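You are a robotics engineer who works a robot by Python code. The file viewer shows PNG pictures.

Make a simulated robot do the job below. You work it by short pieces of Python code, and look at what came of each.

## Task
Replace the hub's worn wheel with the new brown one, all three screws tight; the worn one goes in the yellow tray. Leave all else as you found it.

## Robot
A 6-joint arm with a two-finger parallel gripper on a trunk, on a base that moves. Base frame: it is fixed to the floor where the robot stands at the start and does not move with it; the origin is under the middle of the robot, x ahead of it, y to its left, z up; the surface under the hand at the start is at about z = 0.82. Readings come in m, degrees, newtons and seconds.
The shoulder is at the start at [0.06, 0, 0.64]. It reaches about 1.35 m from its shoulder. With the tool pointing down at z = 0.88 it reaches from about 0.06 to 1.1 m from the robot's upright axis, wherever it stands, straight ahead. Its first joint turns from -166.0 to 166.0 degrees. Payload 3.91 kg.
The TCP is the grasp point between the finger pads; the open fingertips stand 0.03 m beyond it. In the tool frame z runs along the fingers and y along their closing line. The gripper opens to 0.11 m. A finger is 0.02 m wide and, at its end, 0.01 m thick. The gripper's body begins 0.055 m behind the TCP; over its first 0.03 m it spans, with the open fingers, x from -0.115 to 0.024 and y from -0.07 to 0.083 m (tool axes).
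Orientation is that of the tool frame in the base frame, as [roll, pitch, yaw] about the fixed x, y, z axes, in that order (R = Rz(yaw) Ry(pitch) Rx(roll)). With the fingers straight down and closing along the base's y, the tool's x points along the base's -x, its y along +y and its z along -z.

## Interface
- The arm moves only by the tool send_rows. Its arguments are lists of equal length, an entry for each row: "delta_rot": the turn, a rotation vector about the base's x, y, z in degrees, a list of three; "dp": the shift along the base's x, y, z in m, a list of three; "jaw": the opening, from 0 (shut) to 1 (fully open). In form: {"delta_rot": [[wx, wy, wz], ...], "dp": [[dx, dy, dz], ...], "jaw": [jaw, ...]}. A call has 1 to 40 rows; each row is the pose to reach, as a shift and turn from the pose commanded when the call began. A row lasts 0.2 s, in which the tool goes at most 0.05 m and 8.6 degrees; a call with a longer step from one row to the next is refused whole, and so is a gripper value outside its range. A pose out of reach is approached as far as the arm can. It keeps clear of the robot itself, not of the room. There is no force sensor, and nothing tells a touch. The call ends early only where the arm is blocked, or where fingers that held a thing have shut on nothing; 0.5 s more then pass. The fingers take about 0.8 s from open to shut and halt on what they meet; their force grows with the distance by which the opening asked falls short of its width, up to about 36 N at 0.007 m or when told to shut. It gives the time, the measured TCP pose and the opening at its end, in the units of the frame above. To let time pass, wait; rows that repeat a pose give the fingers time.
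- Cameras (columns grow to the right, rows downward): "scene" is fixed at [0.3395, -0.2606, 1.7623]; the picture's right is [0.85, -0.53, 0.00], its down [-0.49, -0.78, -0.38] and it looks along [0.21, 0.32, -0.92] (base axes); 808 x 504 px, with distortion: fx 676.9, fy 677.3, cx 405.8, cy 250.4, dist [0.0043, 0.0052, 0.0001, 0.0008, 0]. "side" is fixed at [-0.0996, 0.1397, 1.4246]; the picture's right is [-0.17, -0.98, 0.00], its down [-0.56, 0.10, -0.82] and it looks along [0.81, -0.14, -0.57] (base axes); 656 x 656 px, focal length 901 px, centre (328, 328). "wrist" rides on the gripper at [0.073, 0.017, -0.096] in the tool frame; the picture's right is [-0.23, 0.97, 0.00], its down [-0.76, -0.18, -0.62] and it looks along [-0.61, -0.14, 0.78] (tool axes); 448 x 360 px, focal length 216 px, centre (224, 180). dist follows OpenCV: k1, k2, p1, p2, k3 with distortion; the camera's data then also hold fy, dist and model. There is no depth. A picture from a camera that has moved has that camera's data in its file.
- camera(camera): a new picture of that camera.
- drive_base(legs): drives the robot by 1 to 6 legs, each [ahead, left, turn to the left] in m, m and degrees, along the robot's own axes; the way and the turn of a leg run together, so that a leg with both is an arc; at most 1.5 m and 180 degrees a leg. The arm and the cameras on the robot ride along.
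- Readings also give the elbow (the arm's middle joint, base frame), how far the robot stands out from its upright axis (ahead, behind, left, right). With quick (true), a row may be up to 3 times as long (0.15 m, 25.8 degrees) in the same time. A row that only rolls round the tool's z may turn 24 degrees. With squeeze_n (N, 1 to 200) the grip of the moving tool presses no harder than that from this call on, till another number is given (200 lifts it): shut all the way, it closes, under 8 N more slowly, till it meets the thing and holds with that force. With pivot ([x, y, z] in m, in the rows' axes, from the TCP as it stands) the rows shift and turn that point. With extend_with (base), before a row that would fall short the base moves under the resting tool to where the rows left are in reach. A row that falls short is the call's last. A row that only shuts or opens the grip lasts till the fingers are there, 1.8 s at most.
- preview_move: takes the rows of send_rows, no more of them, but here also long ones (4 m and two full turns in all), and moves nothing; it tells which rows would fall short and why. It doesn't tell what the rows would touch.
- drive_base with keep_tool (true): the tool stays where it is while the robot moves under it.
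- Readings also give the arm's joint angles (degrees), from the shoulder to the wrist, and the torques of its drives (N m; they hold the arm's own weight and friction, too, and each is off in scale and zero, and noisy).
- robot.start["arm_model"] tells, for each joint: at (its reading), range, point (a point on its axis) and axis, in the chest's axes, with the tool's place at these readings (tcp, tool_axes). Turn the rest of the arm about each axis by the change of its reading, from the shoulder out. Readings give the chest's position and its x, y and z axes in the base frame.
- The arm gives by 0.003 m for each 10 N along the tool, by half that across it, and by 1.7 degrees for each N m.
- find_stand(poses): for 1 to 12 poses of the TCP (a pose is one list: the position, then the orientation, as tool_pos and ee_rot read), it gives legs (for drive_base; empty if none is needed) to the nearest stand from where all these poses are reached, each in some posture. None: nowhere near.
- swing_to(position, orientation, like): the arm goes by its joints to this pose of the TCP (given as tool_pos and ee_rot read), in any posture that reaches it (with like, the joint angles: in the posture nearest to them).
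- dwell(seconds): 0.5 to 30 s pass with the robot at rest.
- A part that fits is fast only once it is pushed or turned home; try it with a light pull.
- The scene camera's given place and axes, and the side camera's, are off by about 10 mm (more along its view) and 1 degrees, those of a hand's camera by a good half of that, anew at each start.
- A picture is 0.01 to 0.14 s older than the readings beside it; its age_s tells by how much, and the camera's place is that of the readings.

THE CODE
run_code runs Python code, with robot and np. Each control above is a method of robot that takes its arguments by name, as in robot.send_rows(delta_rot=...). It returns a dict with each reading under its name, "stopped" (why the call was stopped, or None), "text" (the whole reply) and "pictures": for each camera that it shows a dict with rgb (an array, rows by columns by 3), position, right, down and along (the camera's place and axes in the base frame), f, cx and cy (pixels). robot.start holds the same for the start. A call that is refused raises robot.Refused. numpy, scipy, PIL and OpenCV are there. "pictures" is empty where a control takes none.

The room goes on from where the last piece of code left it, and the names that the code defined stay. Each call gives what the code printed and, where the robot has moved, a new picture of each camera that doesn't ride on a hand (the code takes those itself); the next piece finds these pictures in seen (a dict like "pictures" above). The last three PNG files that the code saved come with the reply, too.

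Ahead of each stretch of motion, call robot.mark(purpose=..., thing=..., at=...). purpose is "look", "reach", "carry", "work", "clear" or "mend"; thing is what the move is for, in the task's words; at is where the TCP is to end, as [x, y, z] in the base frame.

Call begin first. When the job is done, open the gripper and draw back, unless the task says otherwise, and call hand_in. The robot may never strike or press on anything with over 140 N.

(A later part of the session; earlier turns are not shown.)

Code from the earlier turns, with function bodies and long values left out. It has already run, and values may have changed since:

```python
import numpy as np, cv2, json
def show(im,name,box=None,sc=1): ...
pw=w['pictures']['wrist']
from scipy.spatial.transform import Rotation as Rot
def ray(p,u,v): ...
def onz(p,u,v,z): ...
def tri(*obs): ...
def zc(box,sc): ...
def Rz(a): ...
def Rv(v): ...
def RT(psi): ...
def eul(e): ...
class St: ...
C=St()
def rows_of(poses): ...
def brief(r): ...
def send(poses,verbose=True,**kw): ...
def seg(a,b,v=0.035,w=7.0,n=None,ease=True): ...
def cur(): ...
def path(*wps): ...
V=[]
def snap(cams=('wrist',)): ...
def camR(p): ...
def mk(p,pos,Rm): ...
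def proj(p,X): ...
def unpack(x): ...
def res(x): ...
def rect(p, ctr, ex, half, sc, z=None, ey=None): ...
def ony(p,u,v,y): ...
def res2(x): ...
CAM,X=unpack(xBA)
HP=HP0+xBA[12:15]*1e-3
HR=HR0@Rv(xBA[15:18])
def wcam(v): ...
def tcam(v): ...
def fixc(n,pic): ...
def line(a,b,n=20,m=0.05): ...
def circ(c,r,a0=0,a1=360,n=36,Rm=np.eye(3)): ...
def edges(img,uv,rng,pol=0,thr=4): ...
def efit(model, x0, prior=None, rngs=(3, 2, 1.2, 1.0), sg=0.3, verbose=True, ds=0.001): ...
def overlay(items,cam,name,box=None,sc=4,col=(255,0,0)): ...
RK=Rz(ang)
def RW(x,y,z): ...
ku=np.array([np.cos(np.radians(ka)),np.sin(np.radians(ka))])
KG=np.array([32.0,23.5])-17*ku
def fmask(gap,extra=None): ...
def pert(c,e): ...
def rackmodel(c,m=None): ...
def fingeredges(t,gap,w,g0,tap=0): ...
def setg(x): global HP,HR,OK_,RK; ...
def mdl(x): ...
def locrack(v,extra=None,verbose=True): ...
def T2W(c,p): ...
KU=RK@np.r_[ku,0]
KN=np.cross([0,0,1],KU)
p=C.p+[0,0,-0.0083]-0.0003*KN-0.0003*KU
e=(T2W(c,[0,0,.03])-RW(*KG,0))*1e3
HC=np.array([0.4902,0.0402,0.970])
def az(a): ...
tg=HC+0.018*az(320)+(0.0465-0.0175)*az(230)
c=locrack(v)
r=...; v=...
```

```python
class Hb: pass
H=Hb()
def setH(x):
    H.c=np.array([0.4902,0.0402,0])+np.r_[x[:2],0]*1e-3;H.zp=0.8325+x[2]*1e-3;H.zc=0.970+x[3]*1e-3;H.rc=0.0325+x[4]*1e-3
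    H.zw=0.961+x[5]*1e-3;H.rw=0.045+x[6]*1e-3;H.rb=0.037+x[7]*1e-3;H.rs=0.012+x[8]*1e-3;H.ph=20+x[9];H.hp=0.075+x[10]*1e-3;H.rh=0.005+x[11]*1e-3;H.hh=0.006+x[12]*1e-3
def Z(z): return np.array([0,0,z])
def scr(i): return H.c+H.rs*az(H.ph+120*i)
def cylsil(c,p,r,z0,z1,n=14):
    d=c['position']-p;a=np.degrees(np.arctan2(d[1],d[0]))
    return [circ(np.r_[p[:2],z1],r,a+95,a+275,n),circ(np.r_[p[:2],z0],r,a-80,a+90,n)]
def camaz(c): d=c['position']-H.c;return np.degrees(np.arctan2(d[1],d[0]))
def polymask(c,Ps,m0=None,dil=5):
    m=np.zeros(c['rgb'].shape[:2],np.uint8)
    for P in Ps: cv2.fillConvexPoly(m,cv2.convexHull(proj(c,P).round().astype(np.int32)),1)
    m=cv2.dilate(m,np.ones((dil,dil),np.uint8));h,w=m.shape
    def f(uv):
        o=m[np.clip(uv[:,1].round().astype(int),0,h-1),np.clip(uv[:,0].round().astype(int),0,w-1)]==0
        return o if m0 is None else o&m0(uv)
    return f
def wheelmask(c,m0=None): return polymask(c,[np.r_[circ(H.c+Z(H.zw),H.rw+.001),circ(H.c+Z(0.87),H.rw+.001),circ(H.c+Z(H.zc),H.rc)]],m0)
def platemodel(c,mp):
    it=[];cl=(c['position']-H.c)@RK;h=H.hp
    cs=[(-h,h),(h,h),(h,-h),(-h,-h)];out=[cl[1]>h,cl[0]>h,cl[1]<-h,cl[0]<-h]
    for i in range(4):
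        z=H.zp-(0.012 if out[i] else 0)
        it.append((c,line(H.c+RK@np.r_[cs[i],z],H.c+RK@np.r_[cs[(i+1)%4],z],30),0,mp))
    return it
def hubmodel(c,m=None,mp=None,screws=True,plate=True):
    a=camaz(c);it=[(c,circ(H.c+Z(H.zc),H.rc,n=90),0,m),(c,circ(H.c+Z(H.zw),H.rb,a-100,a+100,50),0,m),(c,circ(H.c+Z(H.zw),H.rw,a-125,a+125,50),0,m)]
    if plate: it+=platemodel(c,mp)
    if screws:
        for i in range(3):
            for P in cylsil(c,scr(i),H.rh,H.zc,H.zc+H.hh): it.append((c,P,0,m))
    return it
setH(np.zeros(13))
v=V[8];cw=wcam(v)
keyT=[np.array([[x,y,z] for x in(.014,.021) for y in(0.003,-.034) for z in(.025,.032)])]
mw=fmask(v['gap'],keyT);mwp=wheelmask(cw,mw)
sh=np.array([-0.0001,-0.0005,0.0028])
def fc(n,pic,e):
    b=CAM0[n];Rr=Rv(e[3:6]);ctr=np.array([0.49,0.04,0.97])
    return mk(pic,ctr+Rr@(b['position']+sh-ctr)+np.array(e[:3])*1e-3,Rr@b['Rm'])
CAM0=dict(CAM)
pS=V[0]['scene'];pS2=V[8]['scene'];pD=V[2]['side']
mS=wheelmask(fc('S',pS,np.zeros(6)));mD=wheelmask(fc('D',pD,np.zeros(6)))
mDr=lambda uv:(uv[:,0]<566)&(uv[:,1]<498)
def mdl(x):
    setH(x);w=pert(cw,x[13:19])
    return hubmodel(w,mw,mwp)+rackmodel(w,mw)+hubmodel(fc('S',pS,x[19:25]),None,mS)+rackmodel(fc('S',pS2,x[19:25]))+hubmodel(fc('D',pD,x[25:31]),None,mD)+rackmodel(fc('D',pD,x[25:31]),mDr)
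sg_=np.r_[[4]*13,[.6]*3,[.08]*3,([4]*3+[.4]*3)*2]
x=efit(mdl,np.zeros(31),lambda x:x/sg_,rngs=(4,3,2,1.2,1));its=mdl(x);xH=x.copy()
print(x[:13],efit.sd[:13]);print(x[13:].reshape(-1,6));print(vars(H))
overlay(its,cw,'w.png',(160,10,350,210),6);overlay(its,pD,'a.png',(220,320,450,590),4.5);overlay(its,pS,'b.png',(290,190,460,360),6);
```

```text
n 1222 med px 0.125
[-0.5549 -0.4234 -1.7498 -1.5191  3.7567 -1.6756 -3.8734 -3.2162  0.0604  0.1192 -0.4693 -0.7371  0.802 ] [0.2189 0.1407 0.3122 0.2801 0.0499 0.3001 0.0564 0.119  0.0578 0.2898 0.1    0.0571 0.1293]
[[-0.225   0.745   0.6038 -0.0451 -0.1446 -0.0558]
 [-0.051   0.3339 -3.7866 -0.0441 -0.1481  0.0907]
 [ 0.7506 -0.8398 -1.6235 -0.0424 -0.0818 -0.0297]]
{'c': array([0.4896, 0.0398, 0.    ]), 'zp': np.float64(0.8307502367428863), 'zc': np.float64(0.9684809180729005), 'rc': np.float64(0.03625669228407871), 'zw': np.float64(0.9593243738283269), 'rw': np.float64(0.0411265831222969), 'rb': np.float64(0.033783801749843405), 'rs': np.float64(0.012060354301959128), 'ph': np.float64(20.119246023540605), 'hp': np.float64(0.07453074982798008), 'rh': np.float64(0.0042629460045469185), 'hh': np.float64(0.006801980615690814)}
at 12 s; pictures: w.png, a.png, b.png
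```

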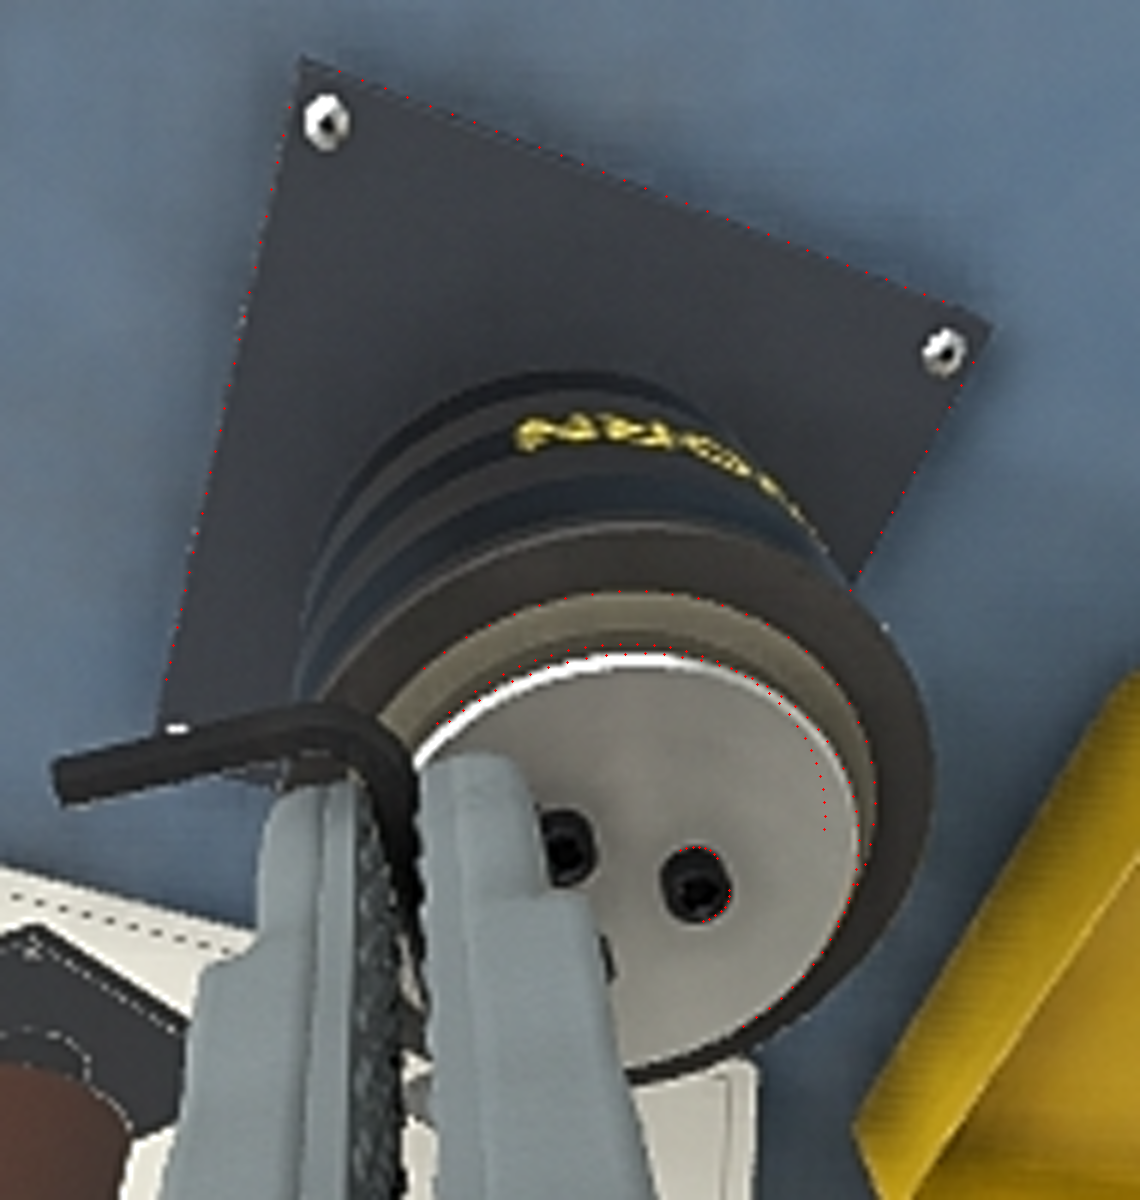

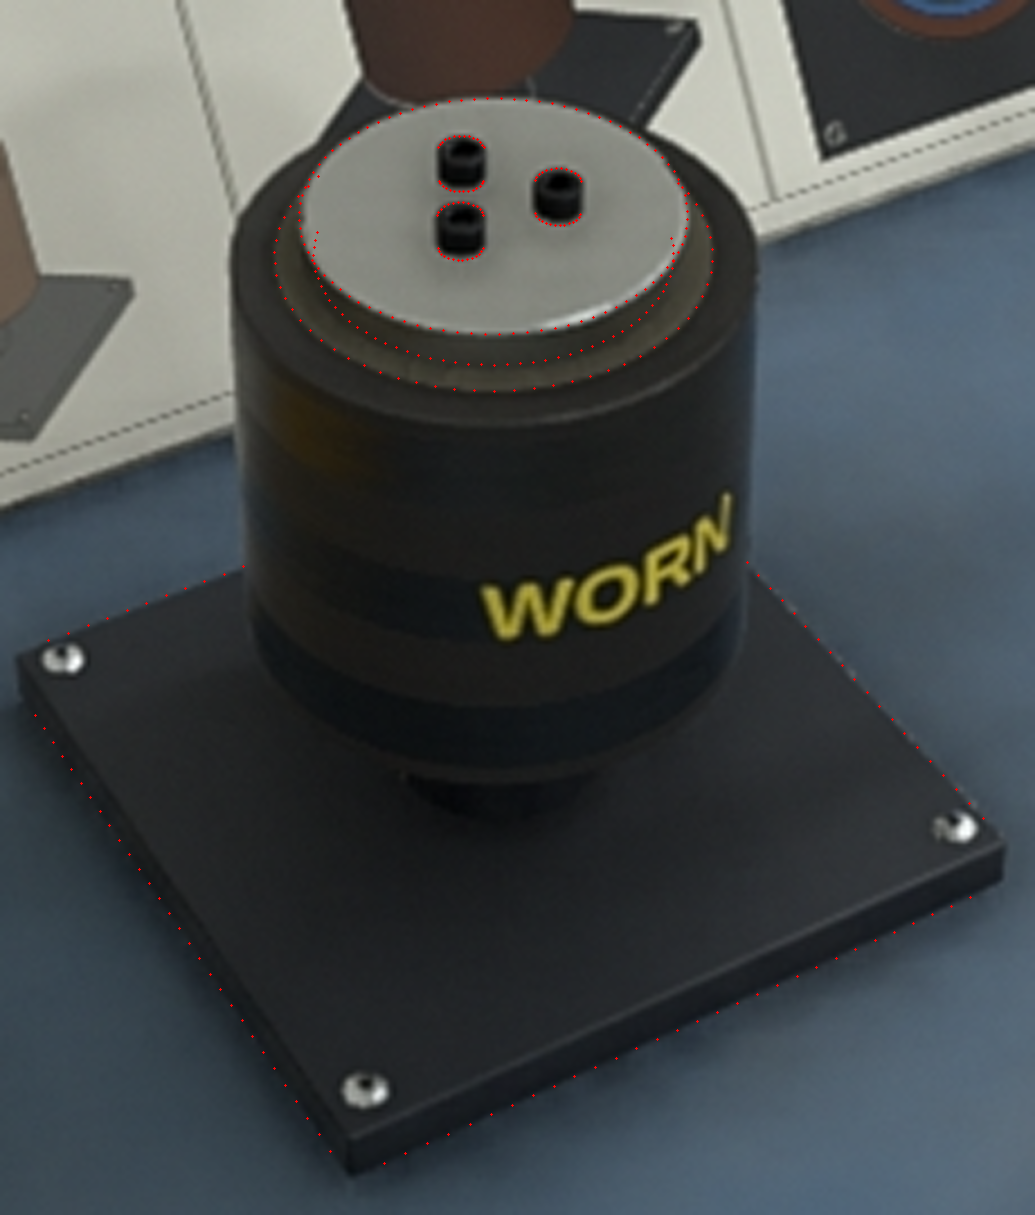

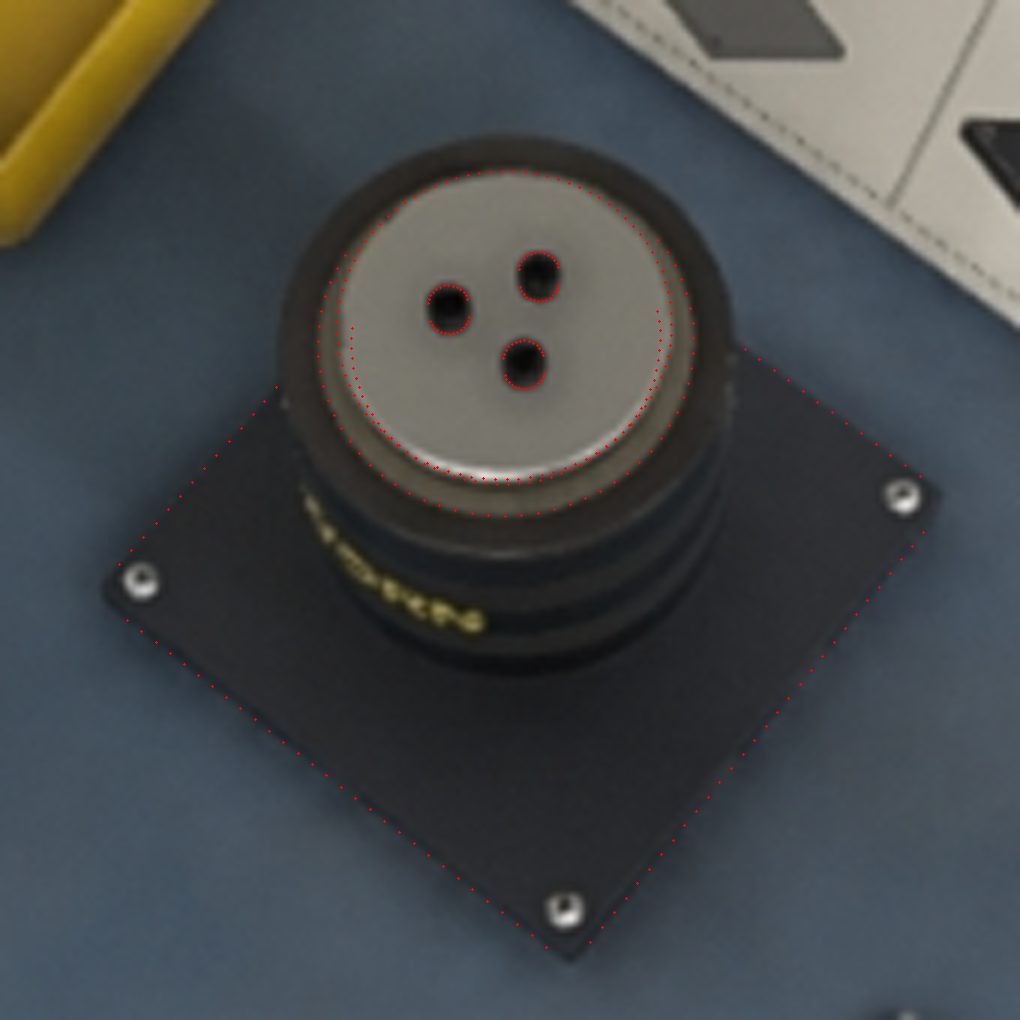

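```python
def setH(x):
    H.c=np.array([0.4896,0.0398,0])+np.r_[x[:2],0]*1e-3;H.zp=0.8305+x[2]*1e-3;H.zc=0.9685+x[3]*1e-3;H.rc=0.0363+x[4]*1e-3
    H.zw=0.9593+x[5]*1e-3;H.rw=0.0497+x[6]*1e-3;H.rb=0.0411+x[7]*1e-3;H.rs=0.012+x[8]*1e-3;H.ph=20+x[9];H.hp=0.075+x[10]*1e-3;H.rh=0.0045+x[11]*1e-3;H.hh=0.006+x[12]*1e-3
def platemodel(c,mp):
    it=[];cl=(c['position']-H.c)@RK;h=H.hp
    cs=[(-h,h),(h,h),(h,-h),(-h,-h)];out=[cl[1]>h,cl[0]>h,cl[1]<-h,cl[0]<-h]
    for i in range(4):
        z=H.zp-(0.010 if out[i] else 0)
        it.append((c,line(H.c+RK@np.r_[cs[i],z],H.c+RK@np.r_[cs[(i+1)%4],z],30),0,mp))
    return it
x0=np.r_[np.zeros(13),xH[13:]];setH(x0)
mwp=wheelmask(cw,mw);mS=wheelmask(fc('S',pS,x0[19:25]));mD=wheelmask(fc('D',pD,x0[25:31]))
x=efit(mdl,x0,lambda x:x/sg_,rngs=(2,1.5,1.2,1));its=mdl(x);xH=x.copy()
print(x[:13],efit.sd[:13]);print(x[13:].reshape(-1,6))
CAM['S']=fc('S',pS,x[19:25]);CAM['D']=fc('D',pD,x[25:31]);V[8]['c']=pert(cw,x[13:19])
print('true-cmd',(V[8]['c']['pt']-V[8]['cp'])*1e3)
overlay(its,cw,'w.png',(160,10,350,210),6)
# key model: frame at the corner; long leg along -x, short leg along +z (key frame)
KL,KS,KRB,KAF=0.0932,0.0325,0.009,0.005
def keypts(n=8):
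    cl=[(np.array([-KL+t*(KL-KRB),0,0]),np.array([1.,0,0])) for t in np.linspace(0,1,30)]
    cl+=[(np.array([-KRB+KRB*np.sin(t),0,KRB-KRB*np.cos(t)]),np.array([np.cos(t),0,np.sin(t)])) for t in np.linspace(0,np.pi/2,10)[1:-1]]
    cl+=[(np.array([0,0,KRB+t*(KS-KRB)]),np.array([0,0,1.])) for t in np.linspace(0,1,16)]
    c=np.array([a for a,b in cl]);t=np.array([b for a,b in cl]);y=np.array([0,1.,0]);nn=np.cross(y,t)
    th=np.radians(np.arange(6)*60);R_=KAF/np.sqrt(3)
    return c,t,c[:,None]+R_*(np.cos(th)[None,:,None]*nn[:,None]+np.sin(th)[None,:,None]*y)
def keymodel(cam,pk,Rk,m=None,smax=1):
    c,t,vx=keypts();c=c@Rk.T+pk;t=t@Rk.T;vx=vx@Rk.T+pk
    nr=np.cross(t,c-cam['position']);d=((vx-c[:,None])*nr[:,None]).sum(2);I=np.arange(len(c))
    it=[]
    for k in(d.argmax(1),d.argmin(1)):
        P=vx[I,k];it+=[(cam,P[1:30],0,m),(cam,P[30:38],0,m),(cam,P[38:-1],0,m)]
    for e,sgn in((0,-1),(-1,1)):
        uv=proj(cam,vx[e]);dd=proj(cam,c[e]+sgn*t[e]*.001)[0]-proj(cam,c[e])[0];dd/=np.linalg.norm(dd)
        for k in range(6):
            ed=uv[(k+1)%6]-uv[k];nrm=np.array([ed[1],-ed[0]])/np.linalg.norm(ed)
            if nrm@(uv[k]-uv.mean(0))<0:nrm=-nrm
            if nrm@dd>0.6: it.append((cam,line(vx[e,k],vx[e,(k+1)%6],3,0.25),0,m))
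    return it
c=V[8]['c'];cd=fixc('D',V[8]['side'])
Rk0=Rv([90,0,0]);pk0=np.array([0.0175,0,0.0285])
def fmask_thin(gap):
    t=mk(pw,HP,HR);Ps=[]
    for sy in(-1,1):
        for z0,z1_,th in[(0.030,0.008,0.0095),(0.012,-0.05,0.021)]:
            Ps.append(np.array([[x,sy*(gap/2+y),z] for x in(-.01,.01) for y in(0,th) for z in(z0,z1_)]))
    return Ps
FP=fmask_thin(0.005);mk1=polymask(tcam(V[8]),FP,dil=5);mk2=polymask(cd,[T2W(c,P) for P in FP],dil=5)
def km(x):
    pk=pk0+x[:3]*1e-3;Rk=Rv(x[3:6])@Rk0
    return keymodel(tcam(V[8]),pk,Rk,lambda uv:mk1(uv)&(uv[:,1]<150))+keymodel(cd,T2W(c,pk),c['Rt']@Rk,mk2)
x=efit(km,np.zeros(6),lambda x:x/np.array([1,.2,1,10,3,1]),rngs=(2,1.5,1));print(x,efit.sd)
overlay(km(x)+[(cd,T2W(c,P),0) for P in FP],cd,'a.png',(290,260,440,360),8);overlay(km(x),cw,'b.png',(160,110,260,170),10);
```

```text
n 1264 med px 0.123
[ 0.0247  0.0677 -0.6991  0.1239 -0.0802 -0.4743  0.297  -0.1986  0.0532 -0.0214  0.0282 -0.2675  0.8417] [0.2045 0.1328 0.2964 0.265  0.0492 0.3141 0.0884 0.0682 0.0595 0.2978 0.0866 0.0573 0.1292]
[[-0.0326  0.7714  0.9842 -0.0761 -0.0322 -0.016 ]
 [ 0.0546  0.602  -4.0228 -0.1697 -0.0849  0.0861]
 [ 0.8745 -0.7397 -1.6136 -0.0599 -0.0551 -0.0637]]
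true-cmd [-2.6607  2.2899  0.1419]
Traceback (most recent call last):
  File "code18", line 53, in <module>
    x=efit(km,np.zeros(6),lambda x:x/np.array([1,.2,1,10,3,1]),rngs=(2,1.5,1));print(x,efit.sd)
  File "code10", line 41, in efit
    o=least_squares(f,x,jac=J,loss='cauchy',max_nfev=15);x=o.x
ValueError: could not broadcast input array from shape (212,) into shape (215,)
at 12 s; pictures: w.png
```

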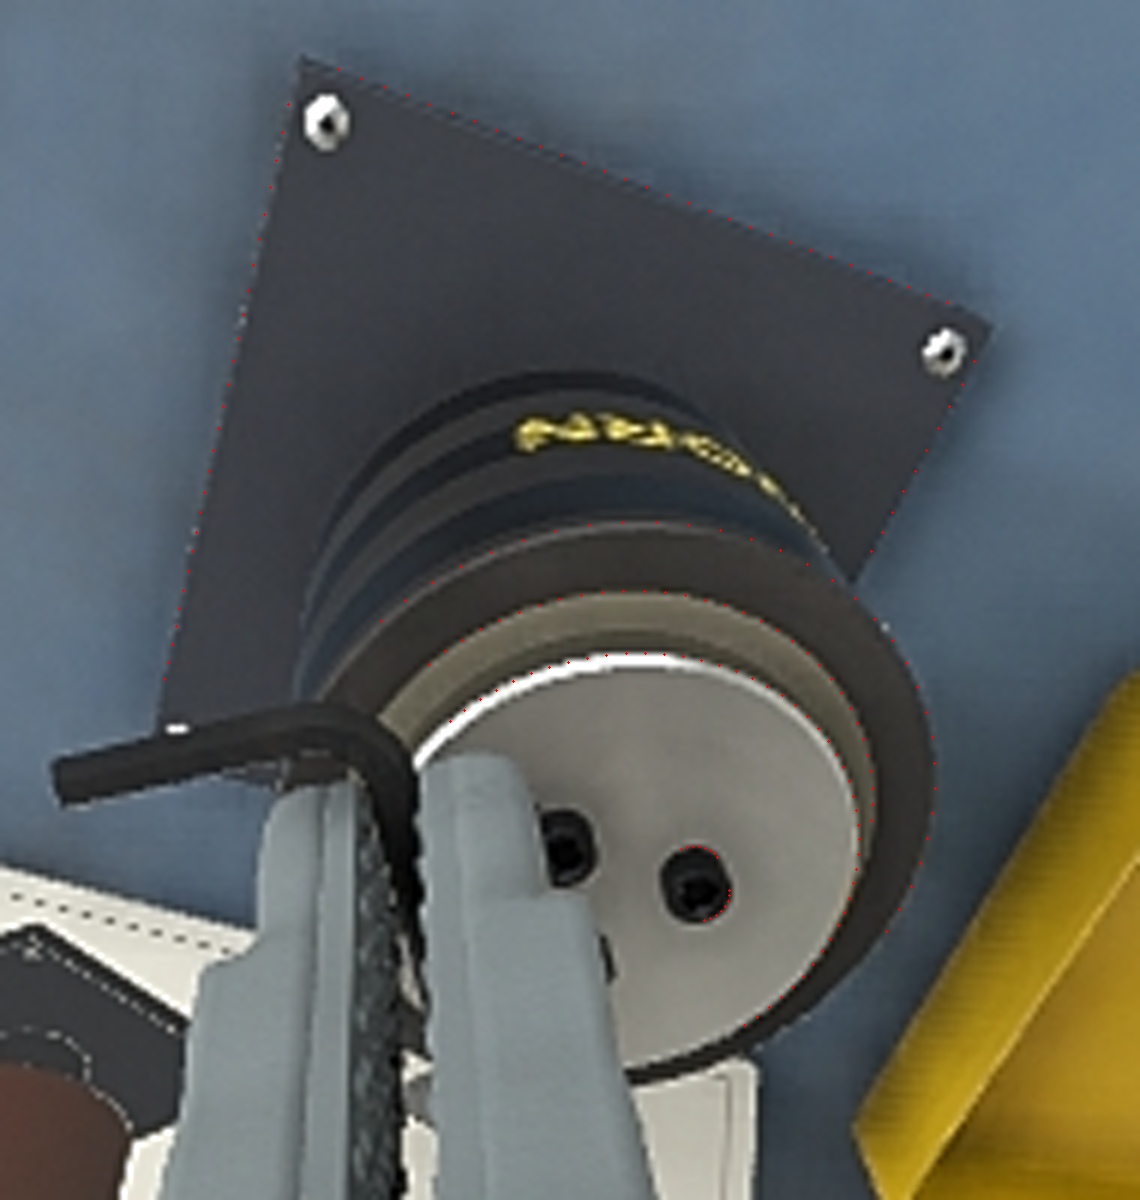

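```python
def keymodel(cam,pk,Rk,m=None):
    c,t,vx=keypts();c=c@Rk.T+pk;t=t@Rk.T;vx=vx@Rk.T+pk
    nr=np.cross(t,c-cam['position']);d=((vx-c[:,None])*nr[:,None]).sum(2);I=np.arange(len(c))
    it=[];none=lambda uv:np.zeros(len(uv),bool)
    for k in(d.argmax(1),d.argmin(1)):
        P=vx[I,k];it+=[(cam,P[1:30],0,m),(cam,P[30:38],0,m),(cam,P[38:-1],0,m)]
    for e,sgn in((0,-1),(-1,1)):
        uv=proj(cam,vx[e]);dd=proj(cam,c[e]+sgn*t[e]*.001)[0]-proj(cam,c[e])[0];dd/=np.linalg.norm(dd)
        for k in range(6):
            ed=uv[(k+1)%6]-uv[k];nrm=np.array([ed[1],-ed[0]])/np.linalg.norm(ed)
            if nrm@(uv[k]-uv.mean(0))<0:nrm=-nrm
            it.append((cam,line(vx[e,k],vx[e,(k+1)%6],3,0.25),0,m if nrm@dd>0.6 else none))
    return it
x=efit(km,np.zeros(6),lambda x:x/np.array([1,.2,1,10,3,1]),rngs=(2,1.5,1));print(x,efit.sd)
overlay(km(x)+[(cd,T2W(c,P),0) for P in FP],cd,'a.png',(290,260,440,360),8);overlay(km(x),cw,'b.png',(160,110,260,170),10);
```

```text
n 117 med px 0.222
[ 0.19   -0.0034 -0.1566  4.7031  0.7723  0.4181] [0.1903 0.1377 0.3198 0.6718 0.1836 0.2406]
at 12 s; pictures: a.png, b.png
```

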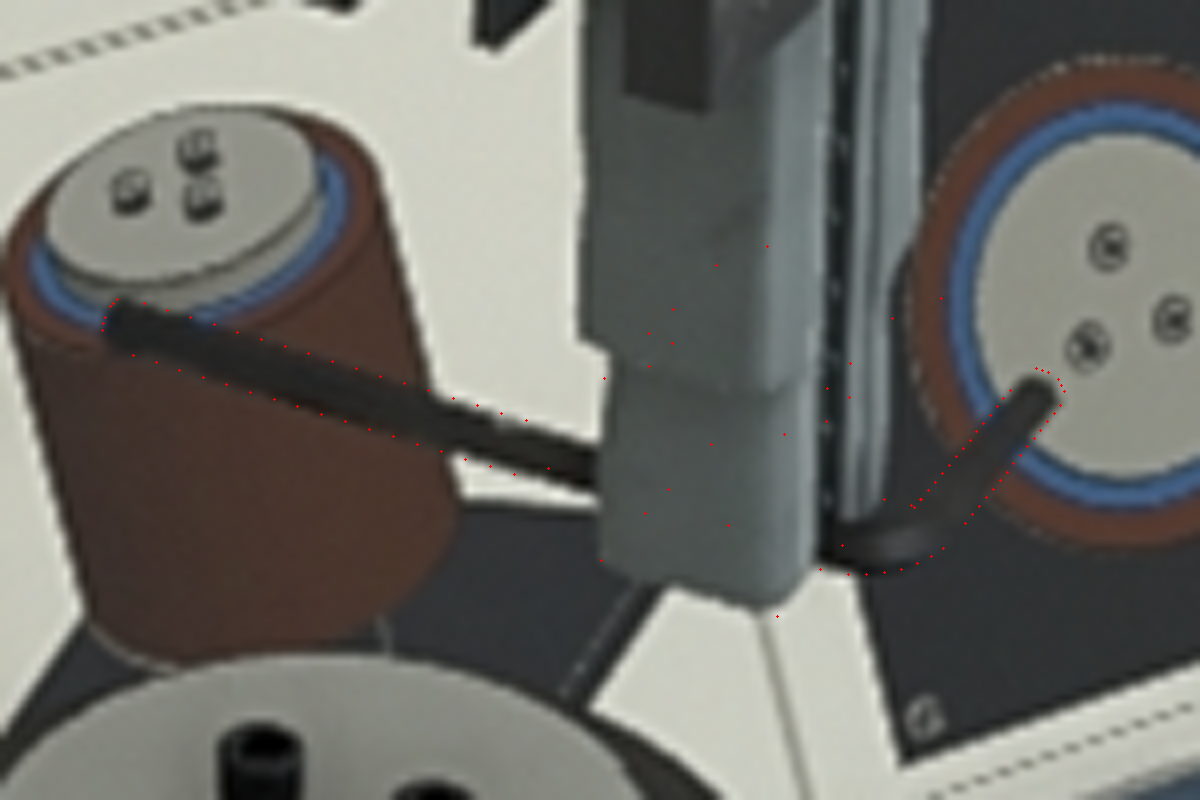

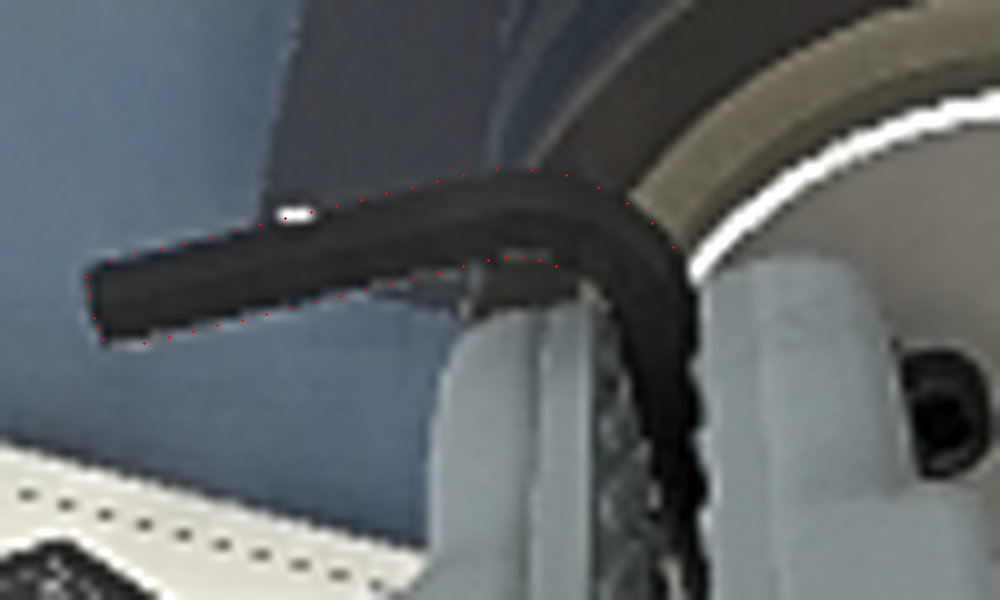

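```python
def lochub(v,extra=None,verbose=True,screws=False,model=None):
    c=wcam(v);m=fmask(v['gap'],extra);mp=wheelmask(c,m)
    f=model or (lambda c,m,mp:hubmodel(c,m,mp,screws=screws)+rackmodel(c,mp))
    x=efit(lambda x:f(pert(c,x),m,mp),np.zeros(6),lambda x:x/np.array([.7,.7,.7,.07,.07,.07]),verbose=False,rngs=(2.5,1.5,1))
    c=pert(c,x);v['c']=c;v['its']=f(c,m,mp)
    if verbose: print('vis-read',x.round(2),'true-cmd',((c['pt']-v['cp'])*1e3).round(2),Rot.from_matrix(c['Rt']@v['cR'].T).as_rotvec(degrees=True).round(2))
    return c
tg=H.c+0.018*az(320)+(0.052-0.0177)*az(230)+Z(H.zc+0.0314)
OFF=np.array([-0.002,0.002,0.001])
r=send(path(dict(p=tg+Z(0.014)-OFF,n=2),dict(p=tg+Z(0.007)-OFF,n=1)))
v=snap(('wrist','side'));c=lochub(v,keyT)
e=(c['pt']-tg)*1e3;print(e,e@az(320),e@az(230))
overlay(v['its'],c,'w.png',(140,10,380,230),4);show(v['side']['rgb'],'a.png',(260,290,440,430),6)
```

```text
t 13.7 pos [0.4821, 0.0029, 1.0054] err mm [-1.3  2.9 -0.6] rot [-180.0, 0.2, -129.9] erot [ 0.15 -0.13  0.1 ] gap 0.005 stop None
   q [-0.3, -17.1, 0.0, 112.8, 0.2, 84.1, -49.8] tau [0.92, -8.03, -1.96, -19.4, 0.08, 0.24, 0.12]
view 9
vis-read [-0.59  0.62  0.71  0.   -0.01 -0.02] true-cmd [-2.47  2.95  0.65] [ 0.14 -0.19  0.07]
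[-0.466   0.9463  6.6511] -0.9652116217733232 -0.42539810632580854
at 14 s; pictures: scene, side, w.png, a.png
```

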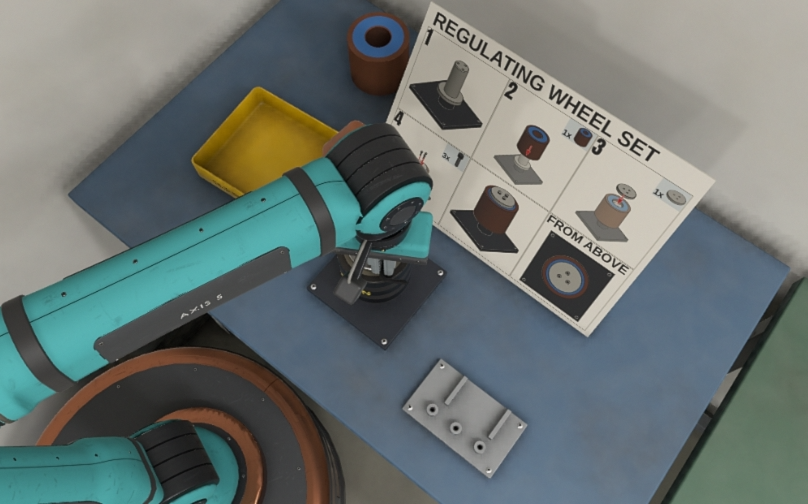

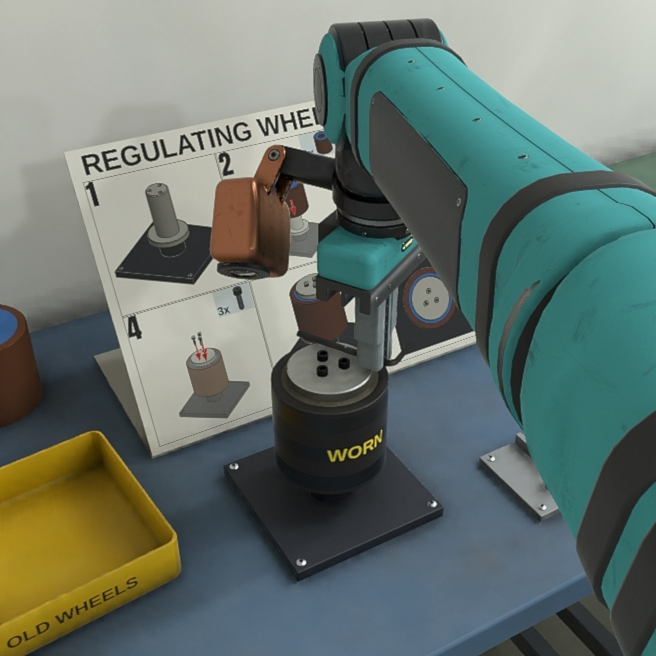

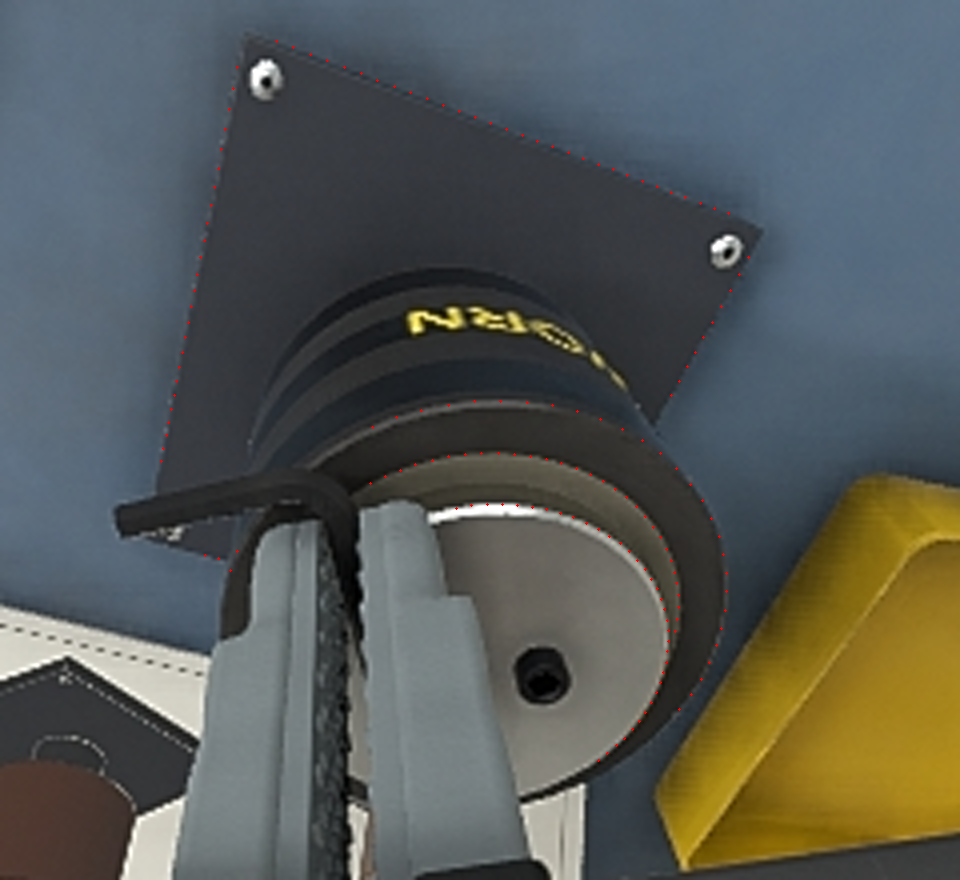

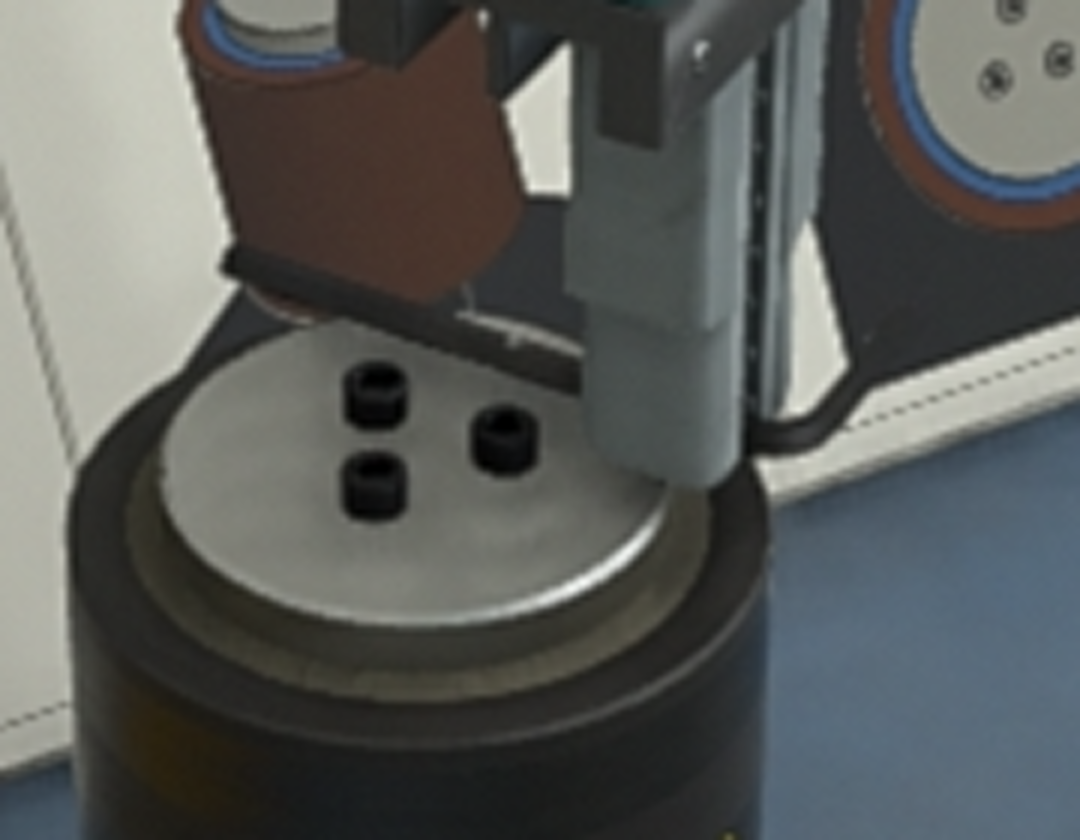

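```python
r=send(path(dict(p=C.p+Z(-0.0068)+0.0005*az(230)+0.0003*az(320),n=2)))
v=snap(('wrist','side'));c=lochub(v,keyT)
e=(c['pt']-tg)*1e3;print(e,e@az(320),e@az(230))
overlay(v['its'],c,'w.png',(140,10,380,230),4);show(v['side']['rgb'],'a.png',(260,290,440,430),6)
```

```text
t 14.5 pos [0.4833, 0.0022, 1.0005] err mm [0.  2.8 1.3] rot [179.9, 0.2, -129.9] erot [ 0.22 -0.05  0.1 ] gap 0.005 stop None
   q [-0.2, -17.0, 0.0, 113.3, 0.2, 83.5, -50.0] tau [0.68, -6.84, -1.92, -19.36, -0.22, 0.21, 0.21]
view 10
vis-read [-0.74  0.09 -0.47 -0.03 -0.02 -0.04] true-cmd [-1.41  2.79  1.14] [ 0.16 -0.11  0.09]
[0.4996 0.2136 0.3425] 0.24544214053270566 -0.4847877284370921
at 15 s; pictures: scene, side, w.png, a.png
```

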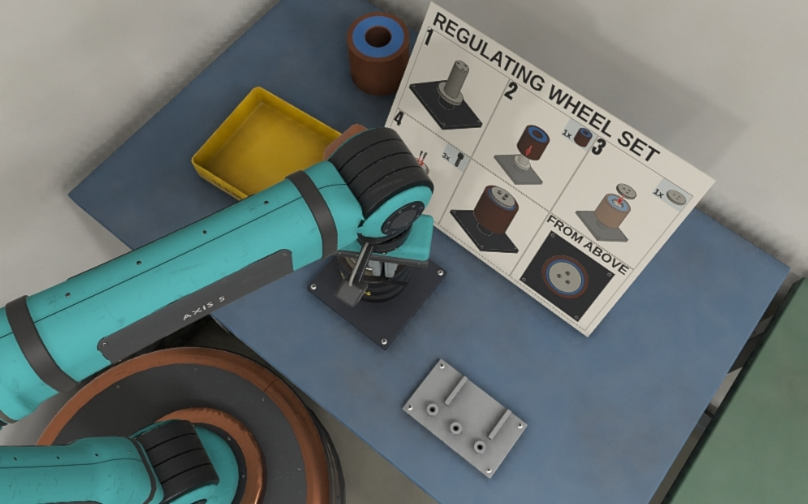

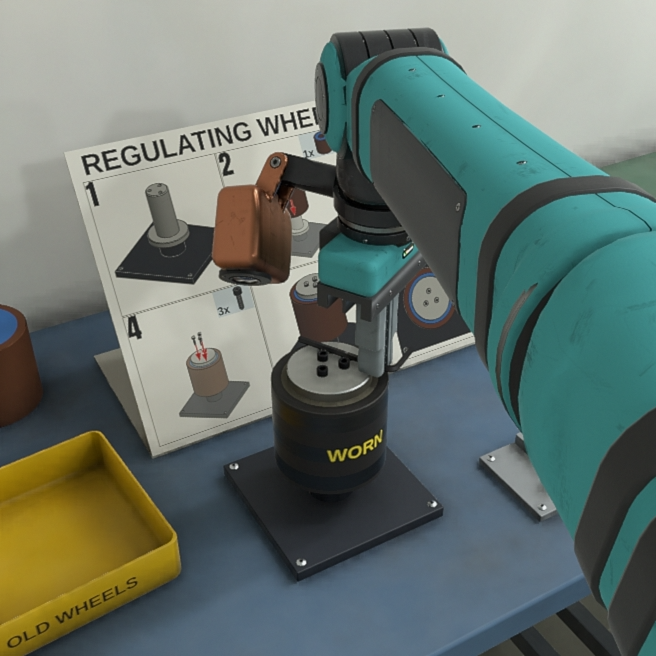

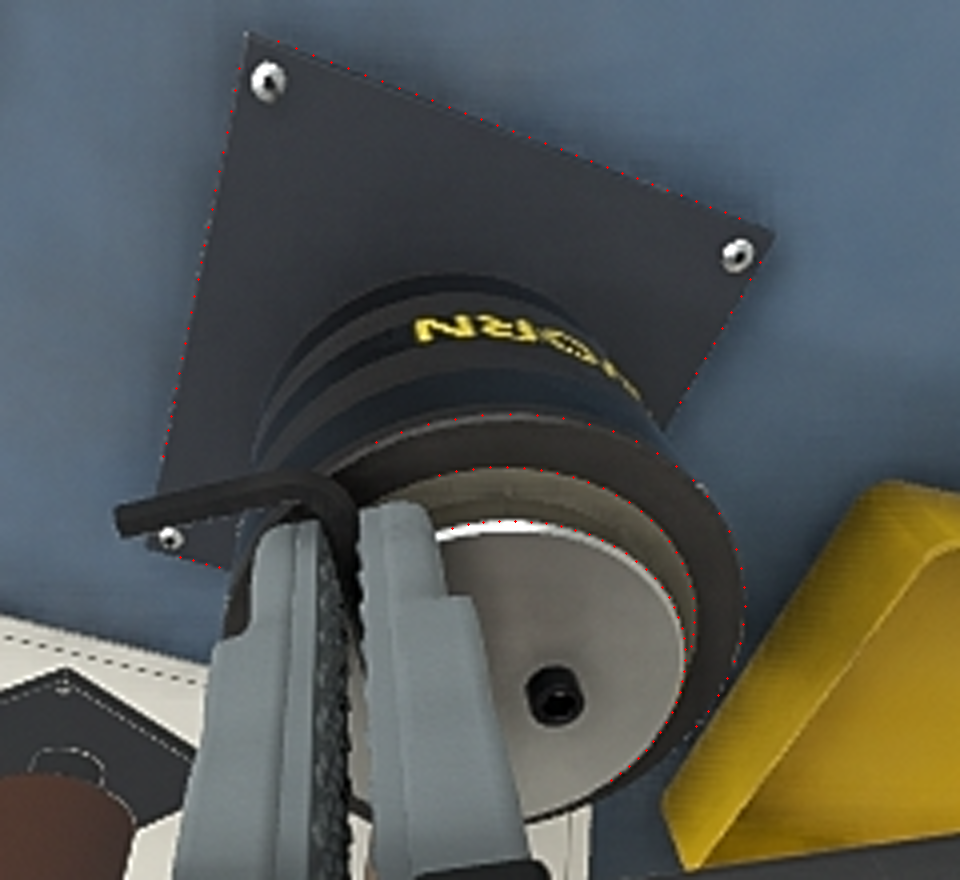

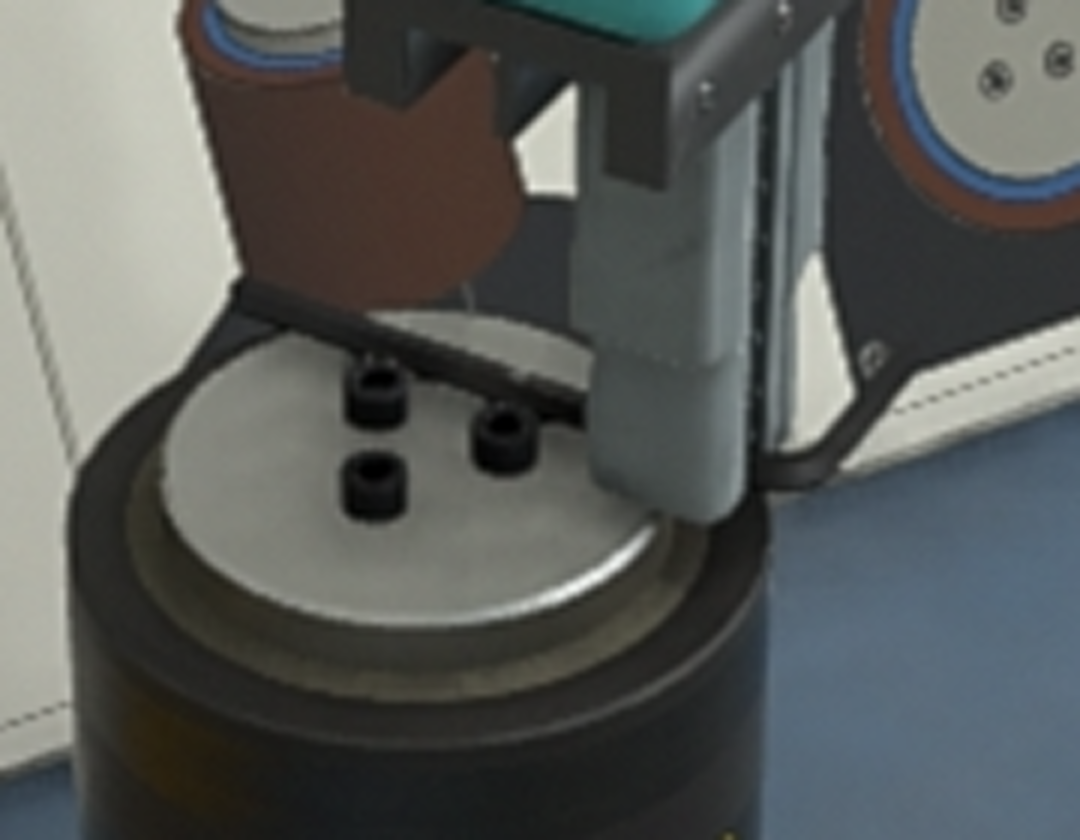

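```python
robot.mark(purpose='work',thing='hex key',at=list(C.p))
r=send(path(dict(p=C.p+Z(-0.0005),n=1),dict(j=0.115,n=1),dict(n=2)))
v=snap(('wrist','side'));c=lochub(v,keyT)
e=(c['pt']-tg)*1e3;print(e,e@az(320),e@az(230))
show(v['wrist']['rgb'],'w.png',(160,70,300,190),8);show(v['side']['rgb'],'a.png',(260,290,440,430),6)
```

```text
t 15.6 pos [0.4834, 0.0026, 1.0005] err mm [0.1 3.2 1.8] rot [179.9, 0.1, -129.9] erot [0.14 0.01 0.1 ] gap 0.0131 stop None
   q [-0.2, -16.9, 0.0, 113.3, 0.1, 83.6, -49.9] tau [0.4, -6.47, -1.93, -17.6, 0.14, 0.22, 0.17]
view 11
vis-read [-0.72  0.1  -0.67 -0.   -0.01 -0.03] true-cmd [-1.24  3.2   1.43] [ 0.12 -0.03  0.1 ]
[0.6637 0.6254 0.1296] 0.10640752646169938 -0.9057051818142045
at 16 s; pictures: scene, side, w.png, a.png
```

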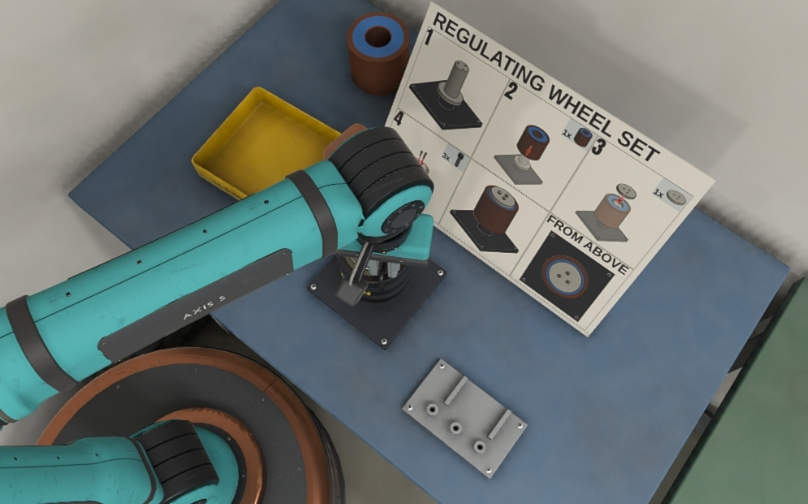

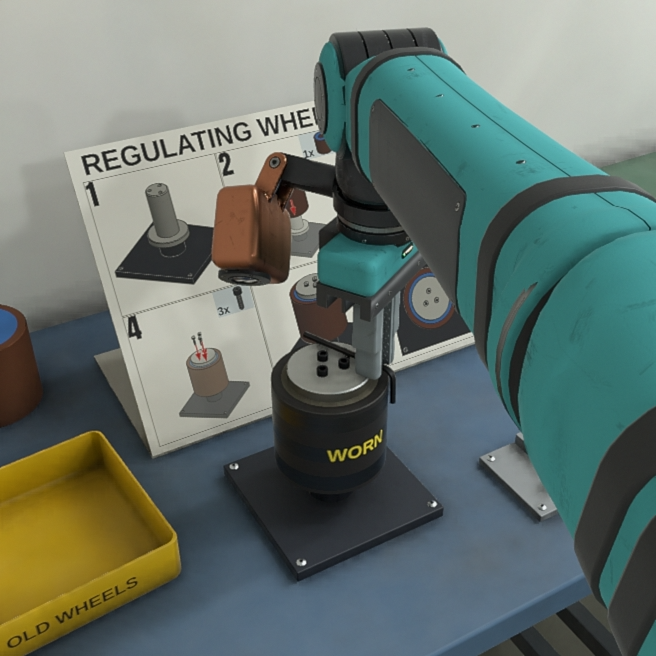

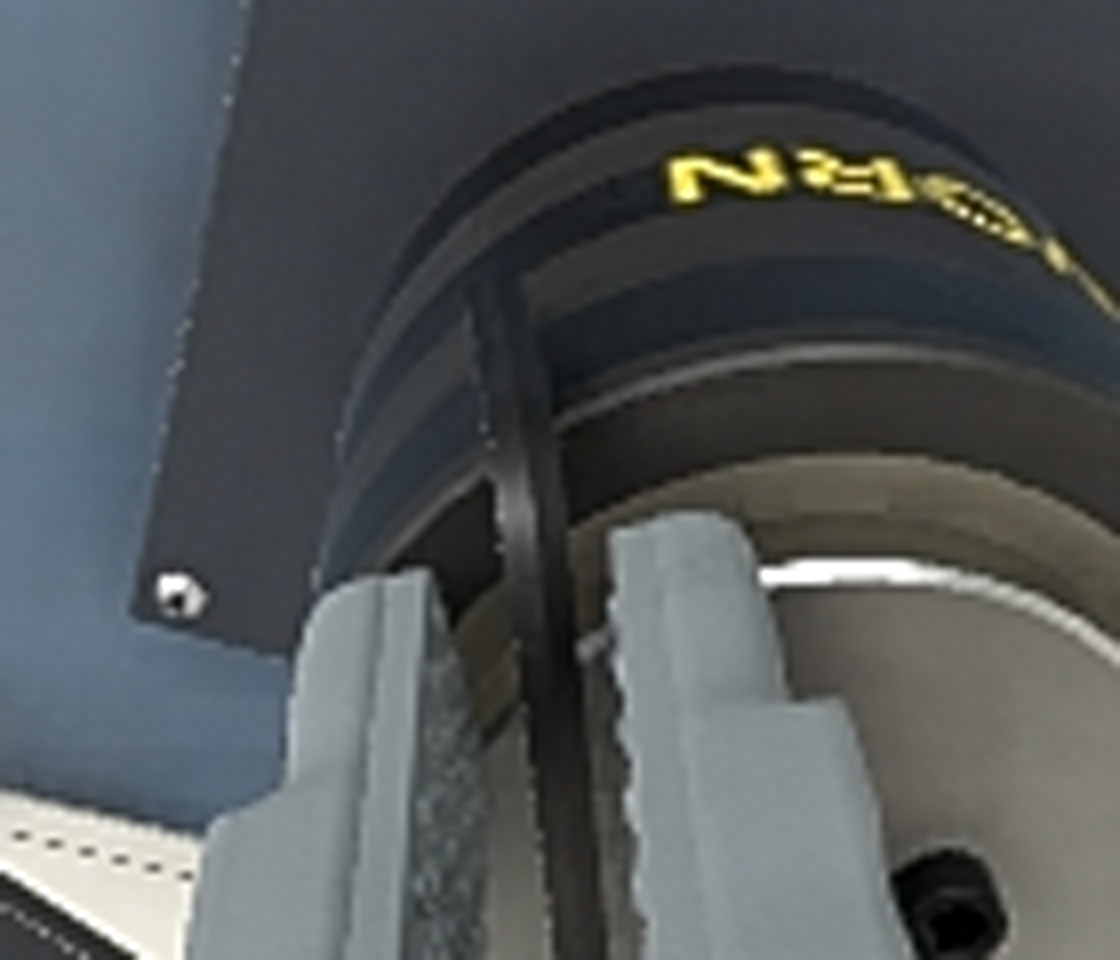

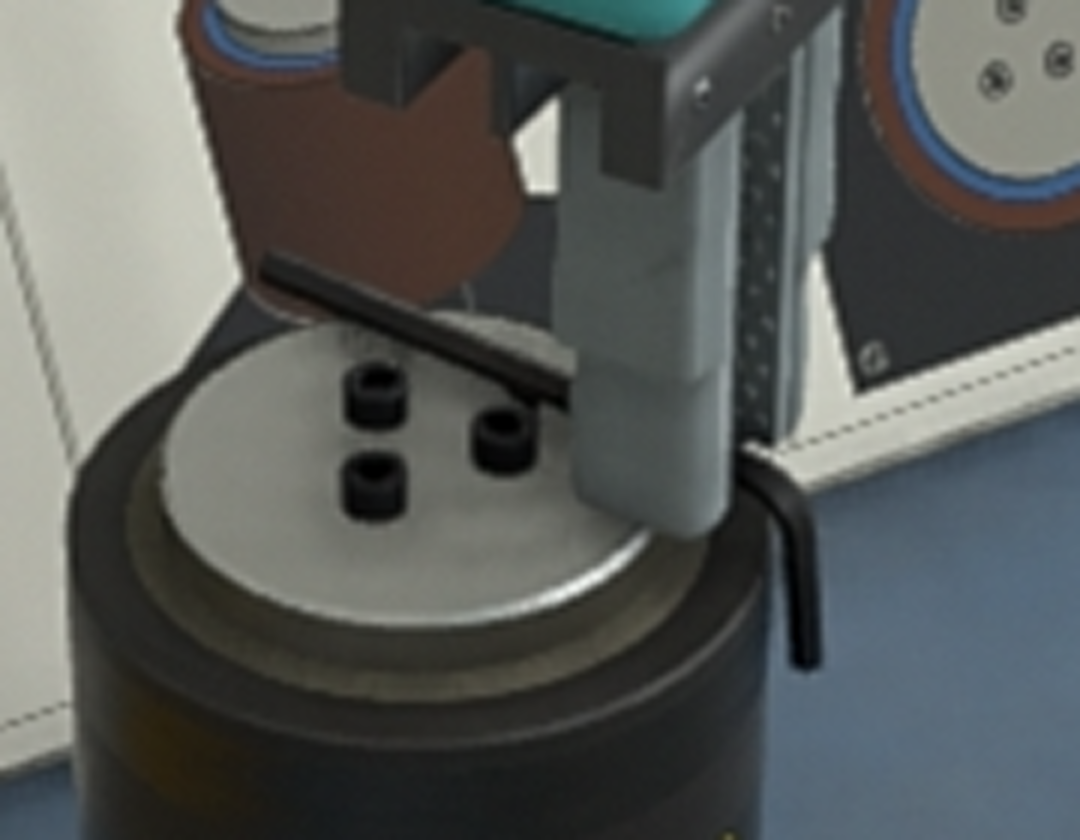

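```python
v=snap(('wrist','side'));c=lochub(v,keyT);cd=fixc('D',v['side'])
print(np.abs(v['side']['rgb'][370:410,380:400].astype(int)-V[11]['side']['rgb'][370:410,380:400]).max())
def fitkey(v,pk0,Rk0,sg,rngs=(3,2,1.2,1),useS=False,extra=None):
    c=v['c'];FP=fmask_thin(v['gap']);t=tcam(v)
    mk1=polymask(t,FP,dil=5);cams=[(t,mk1,True)]
    for n,k in(('D','side'),('S','scene')):
        if k in v and (n=='D' or useS):
            cd=fixc(n,v[k]);cams.append((cd,polymask(cd,[T2W(c,P) for P in FP]+(extra or []),dil=5),False))
    def km(x):
        pk=pk0+x[:3]*1e-3;Rk=Rv(x[3:6])@Rk0;it=[]
        for cm,m,tl in cams: it+=keymodel(cm,pk,Rk,m) if tl else keymodel(cm,T2W(c,pk),c['Rt']@Rk,m)
        return it
    x=efit(km,np.zeros(6),lambda x:x/np.array(sg),rngs=rngs)
    pk=pk0+x[:3]*1e-3;Rk=Rv(x[3:6])@Rk0;v['kits']=km(x)
    print('corner',(pk*1e3).round(2),'rot',Rot.from_matrix(Rk).as_rotvec(degrees=True).round(2),'tip',((pk+Rk[:,2]*KS)*1e3).round(2),'sd',efit.sd.round(2))
    return pk,Rk
zz=zc((260,290),6)
pe=onz(cd,*zz(263,266),H.zc+0.003);print('tail',(pe-c['pt'])@c['Rt']*1e3)
pk,Rk=fitkey(v,np.array([0.0177,0,0.028]),Rv([0,0,4]),[2,2,1,10,1,3])
overlay(v['kits'],cd,'a.png',(290,320,420,420),8);overlay(v['kits'],c,'b.png',(170,90,270,190),10);
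```

```text
view 12
vis-read [-0.73  0.08 -0.61 -0.01 -0.01 -0.03] true-cmd [-1.26  3.18  1.49] [ 0.11 -0.03  0.09]
125
tail [-74.7906  -8.1851  28.7219]
n 181 med px 0.237
corner [17.88  1.55 27.45] rot [-5.43  0.72  6.79] tip [18.11  4.64 59.8 ] sd [0.12 0.07 0.16 0.24 0.15 0.09]
at 17 s; pictures: a.png, b.png
```

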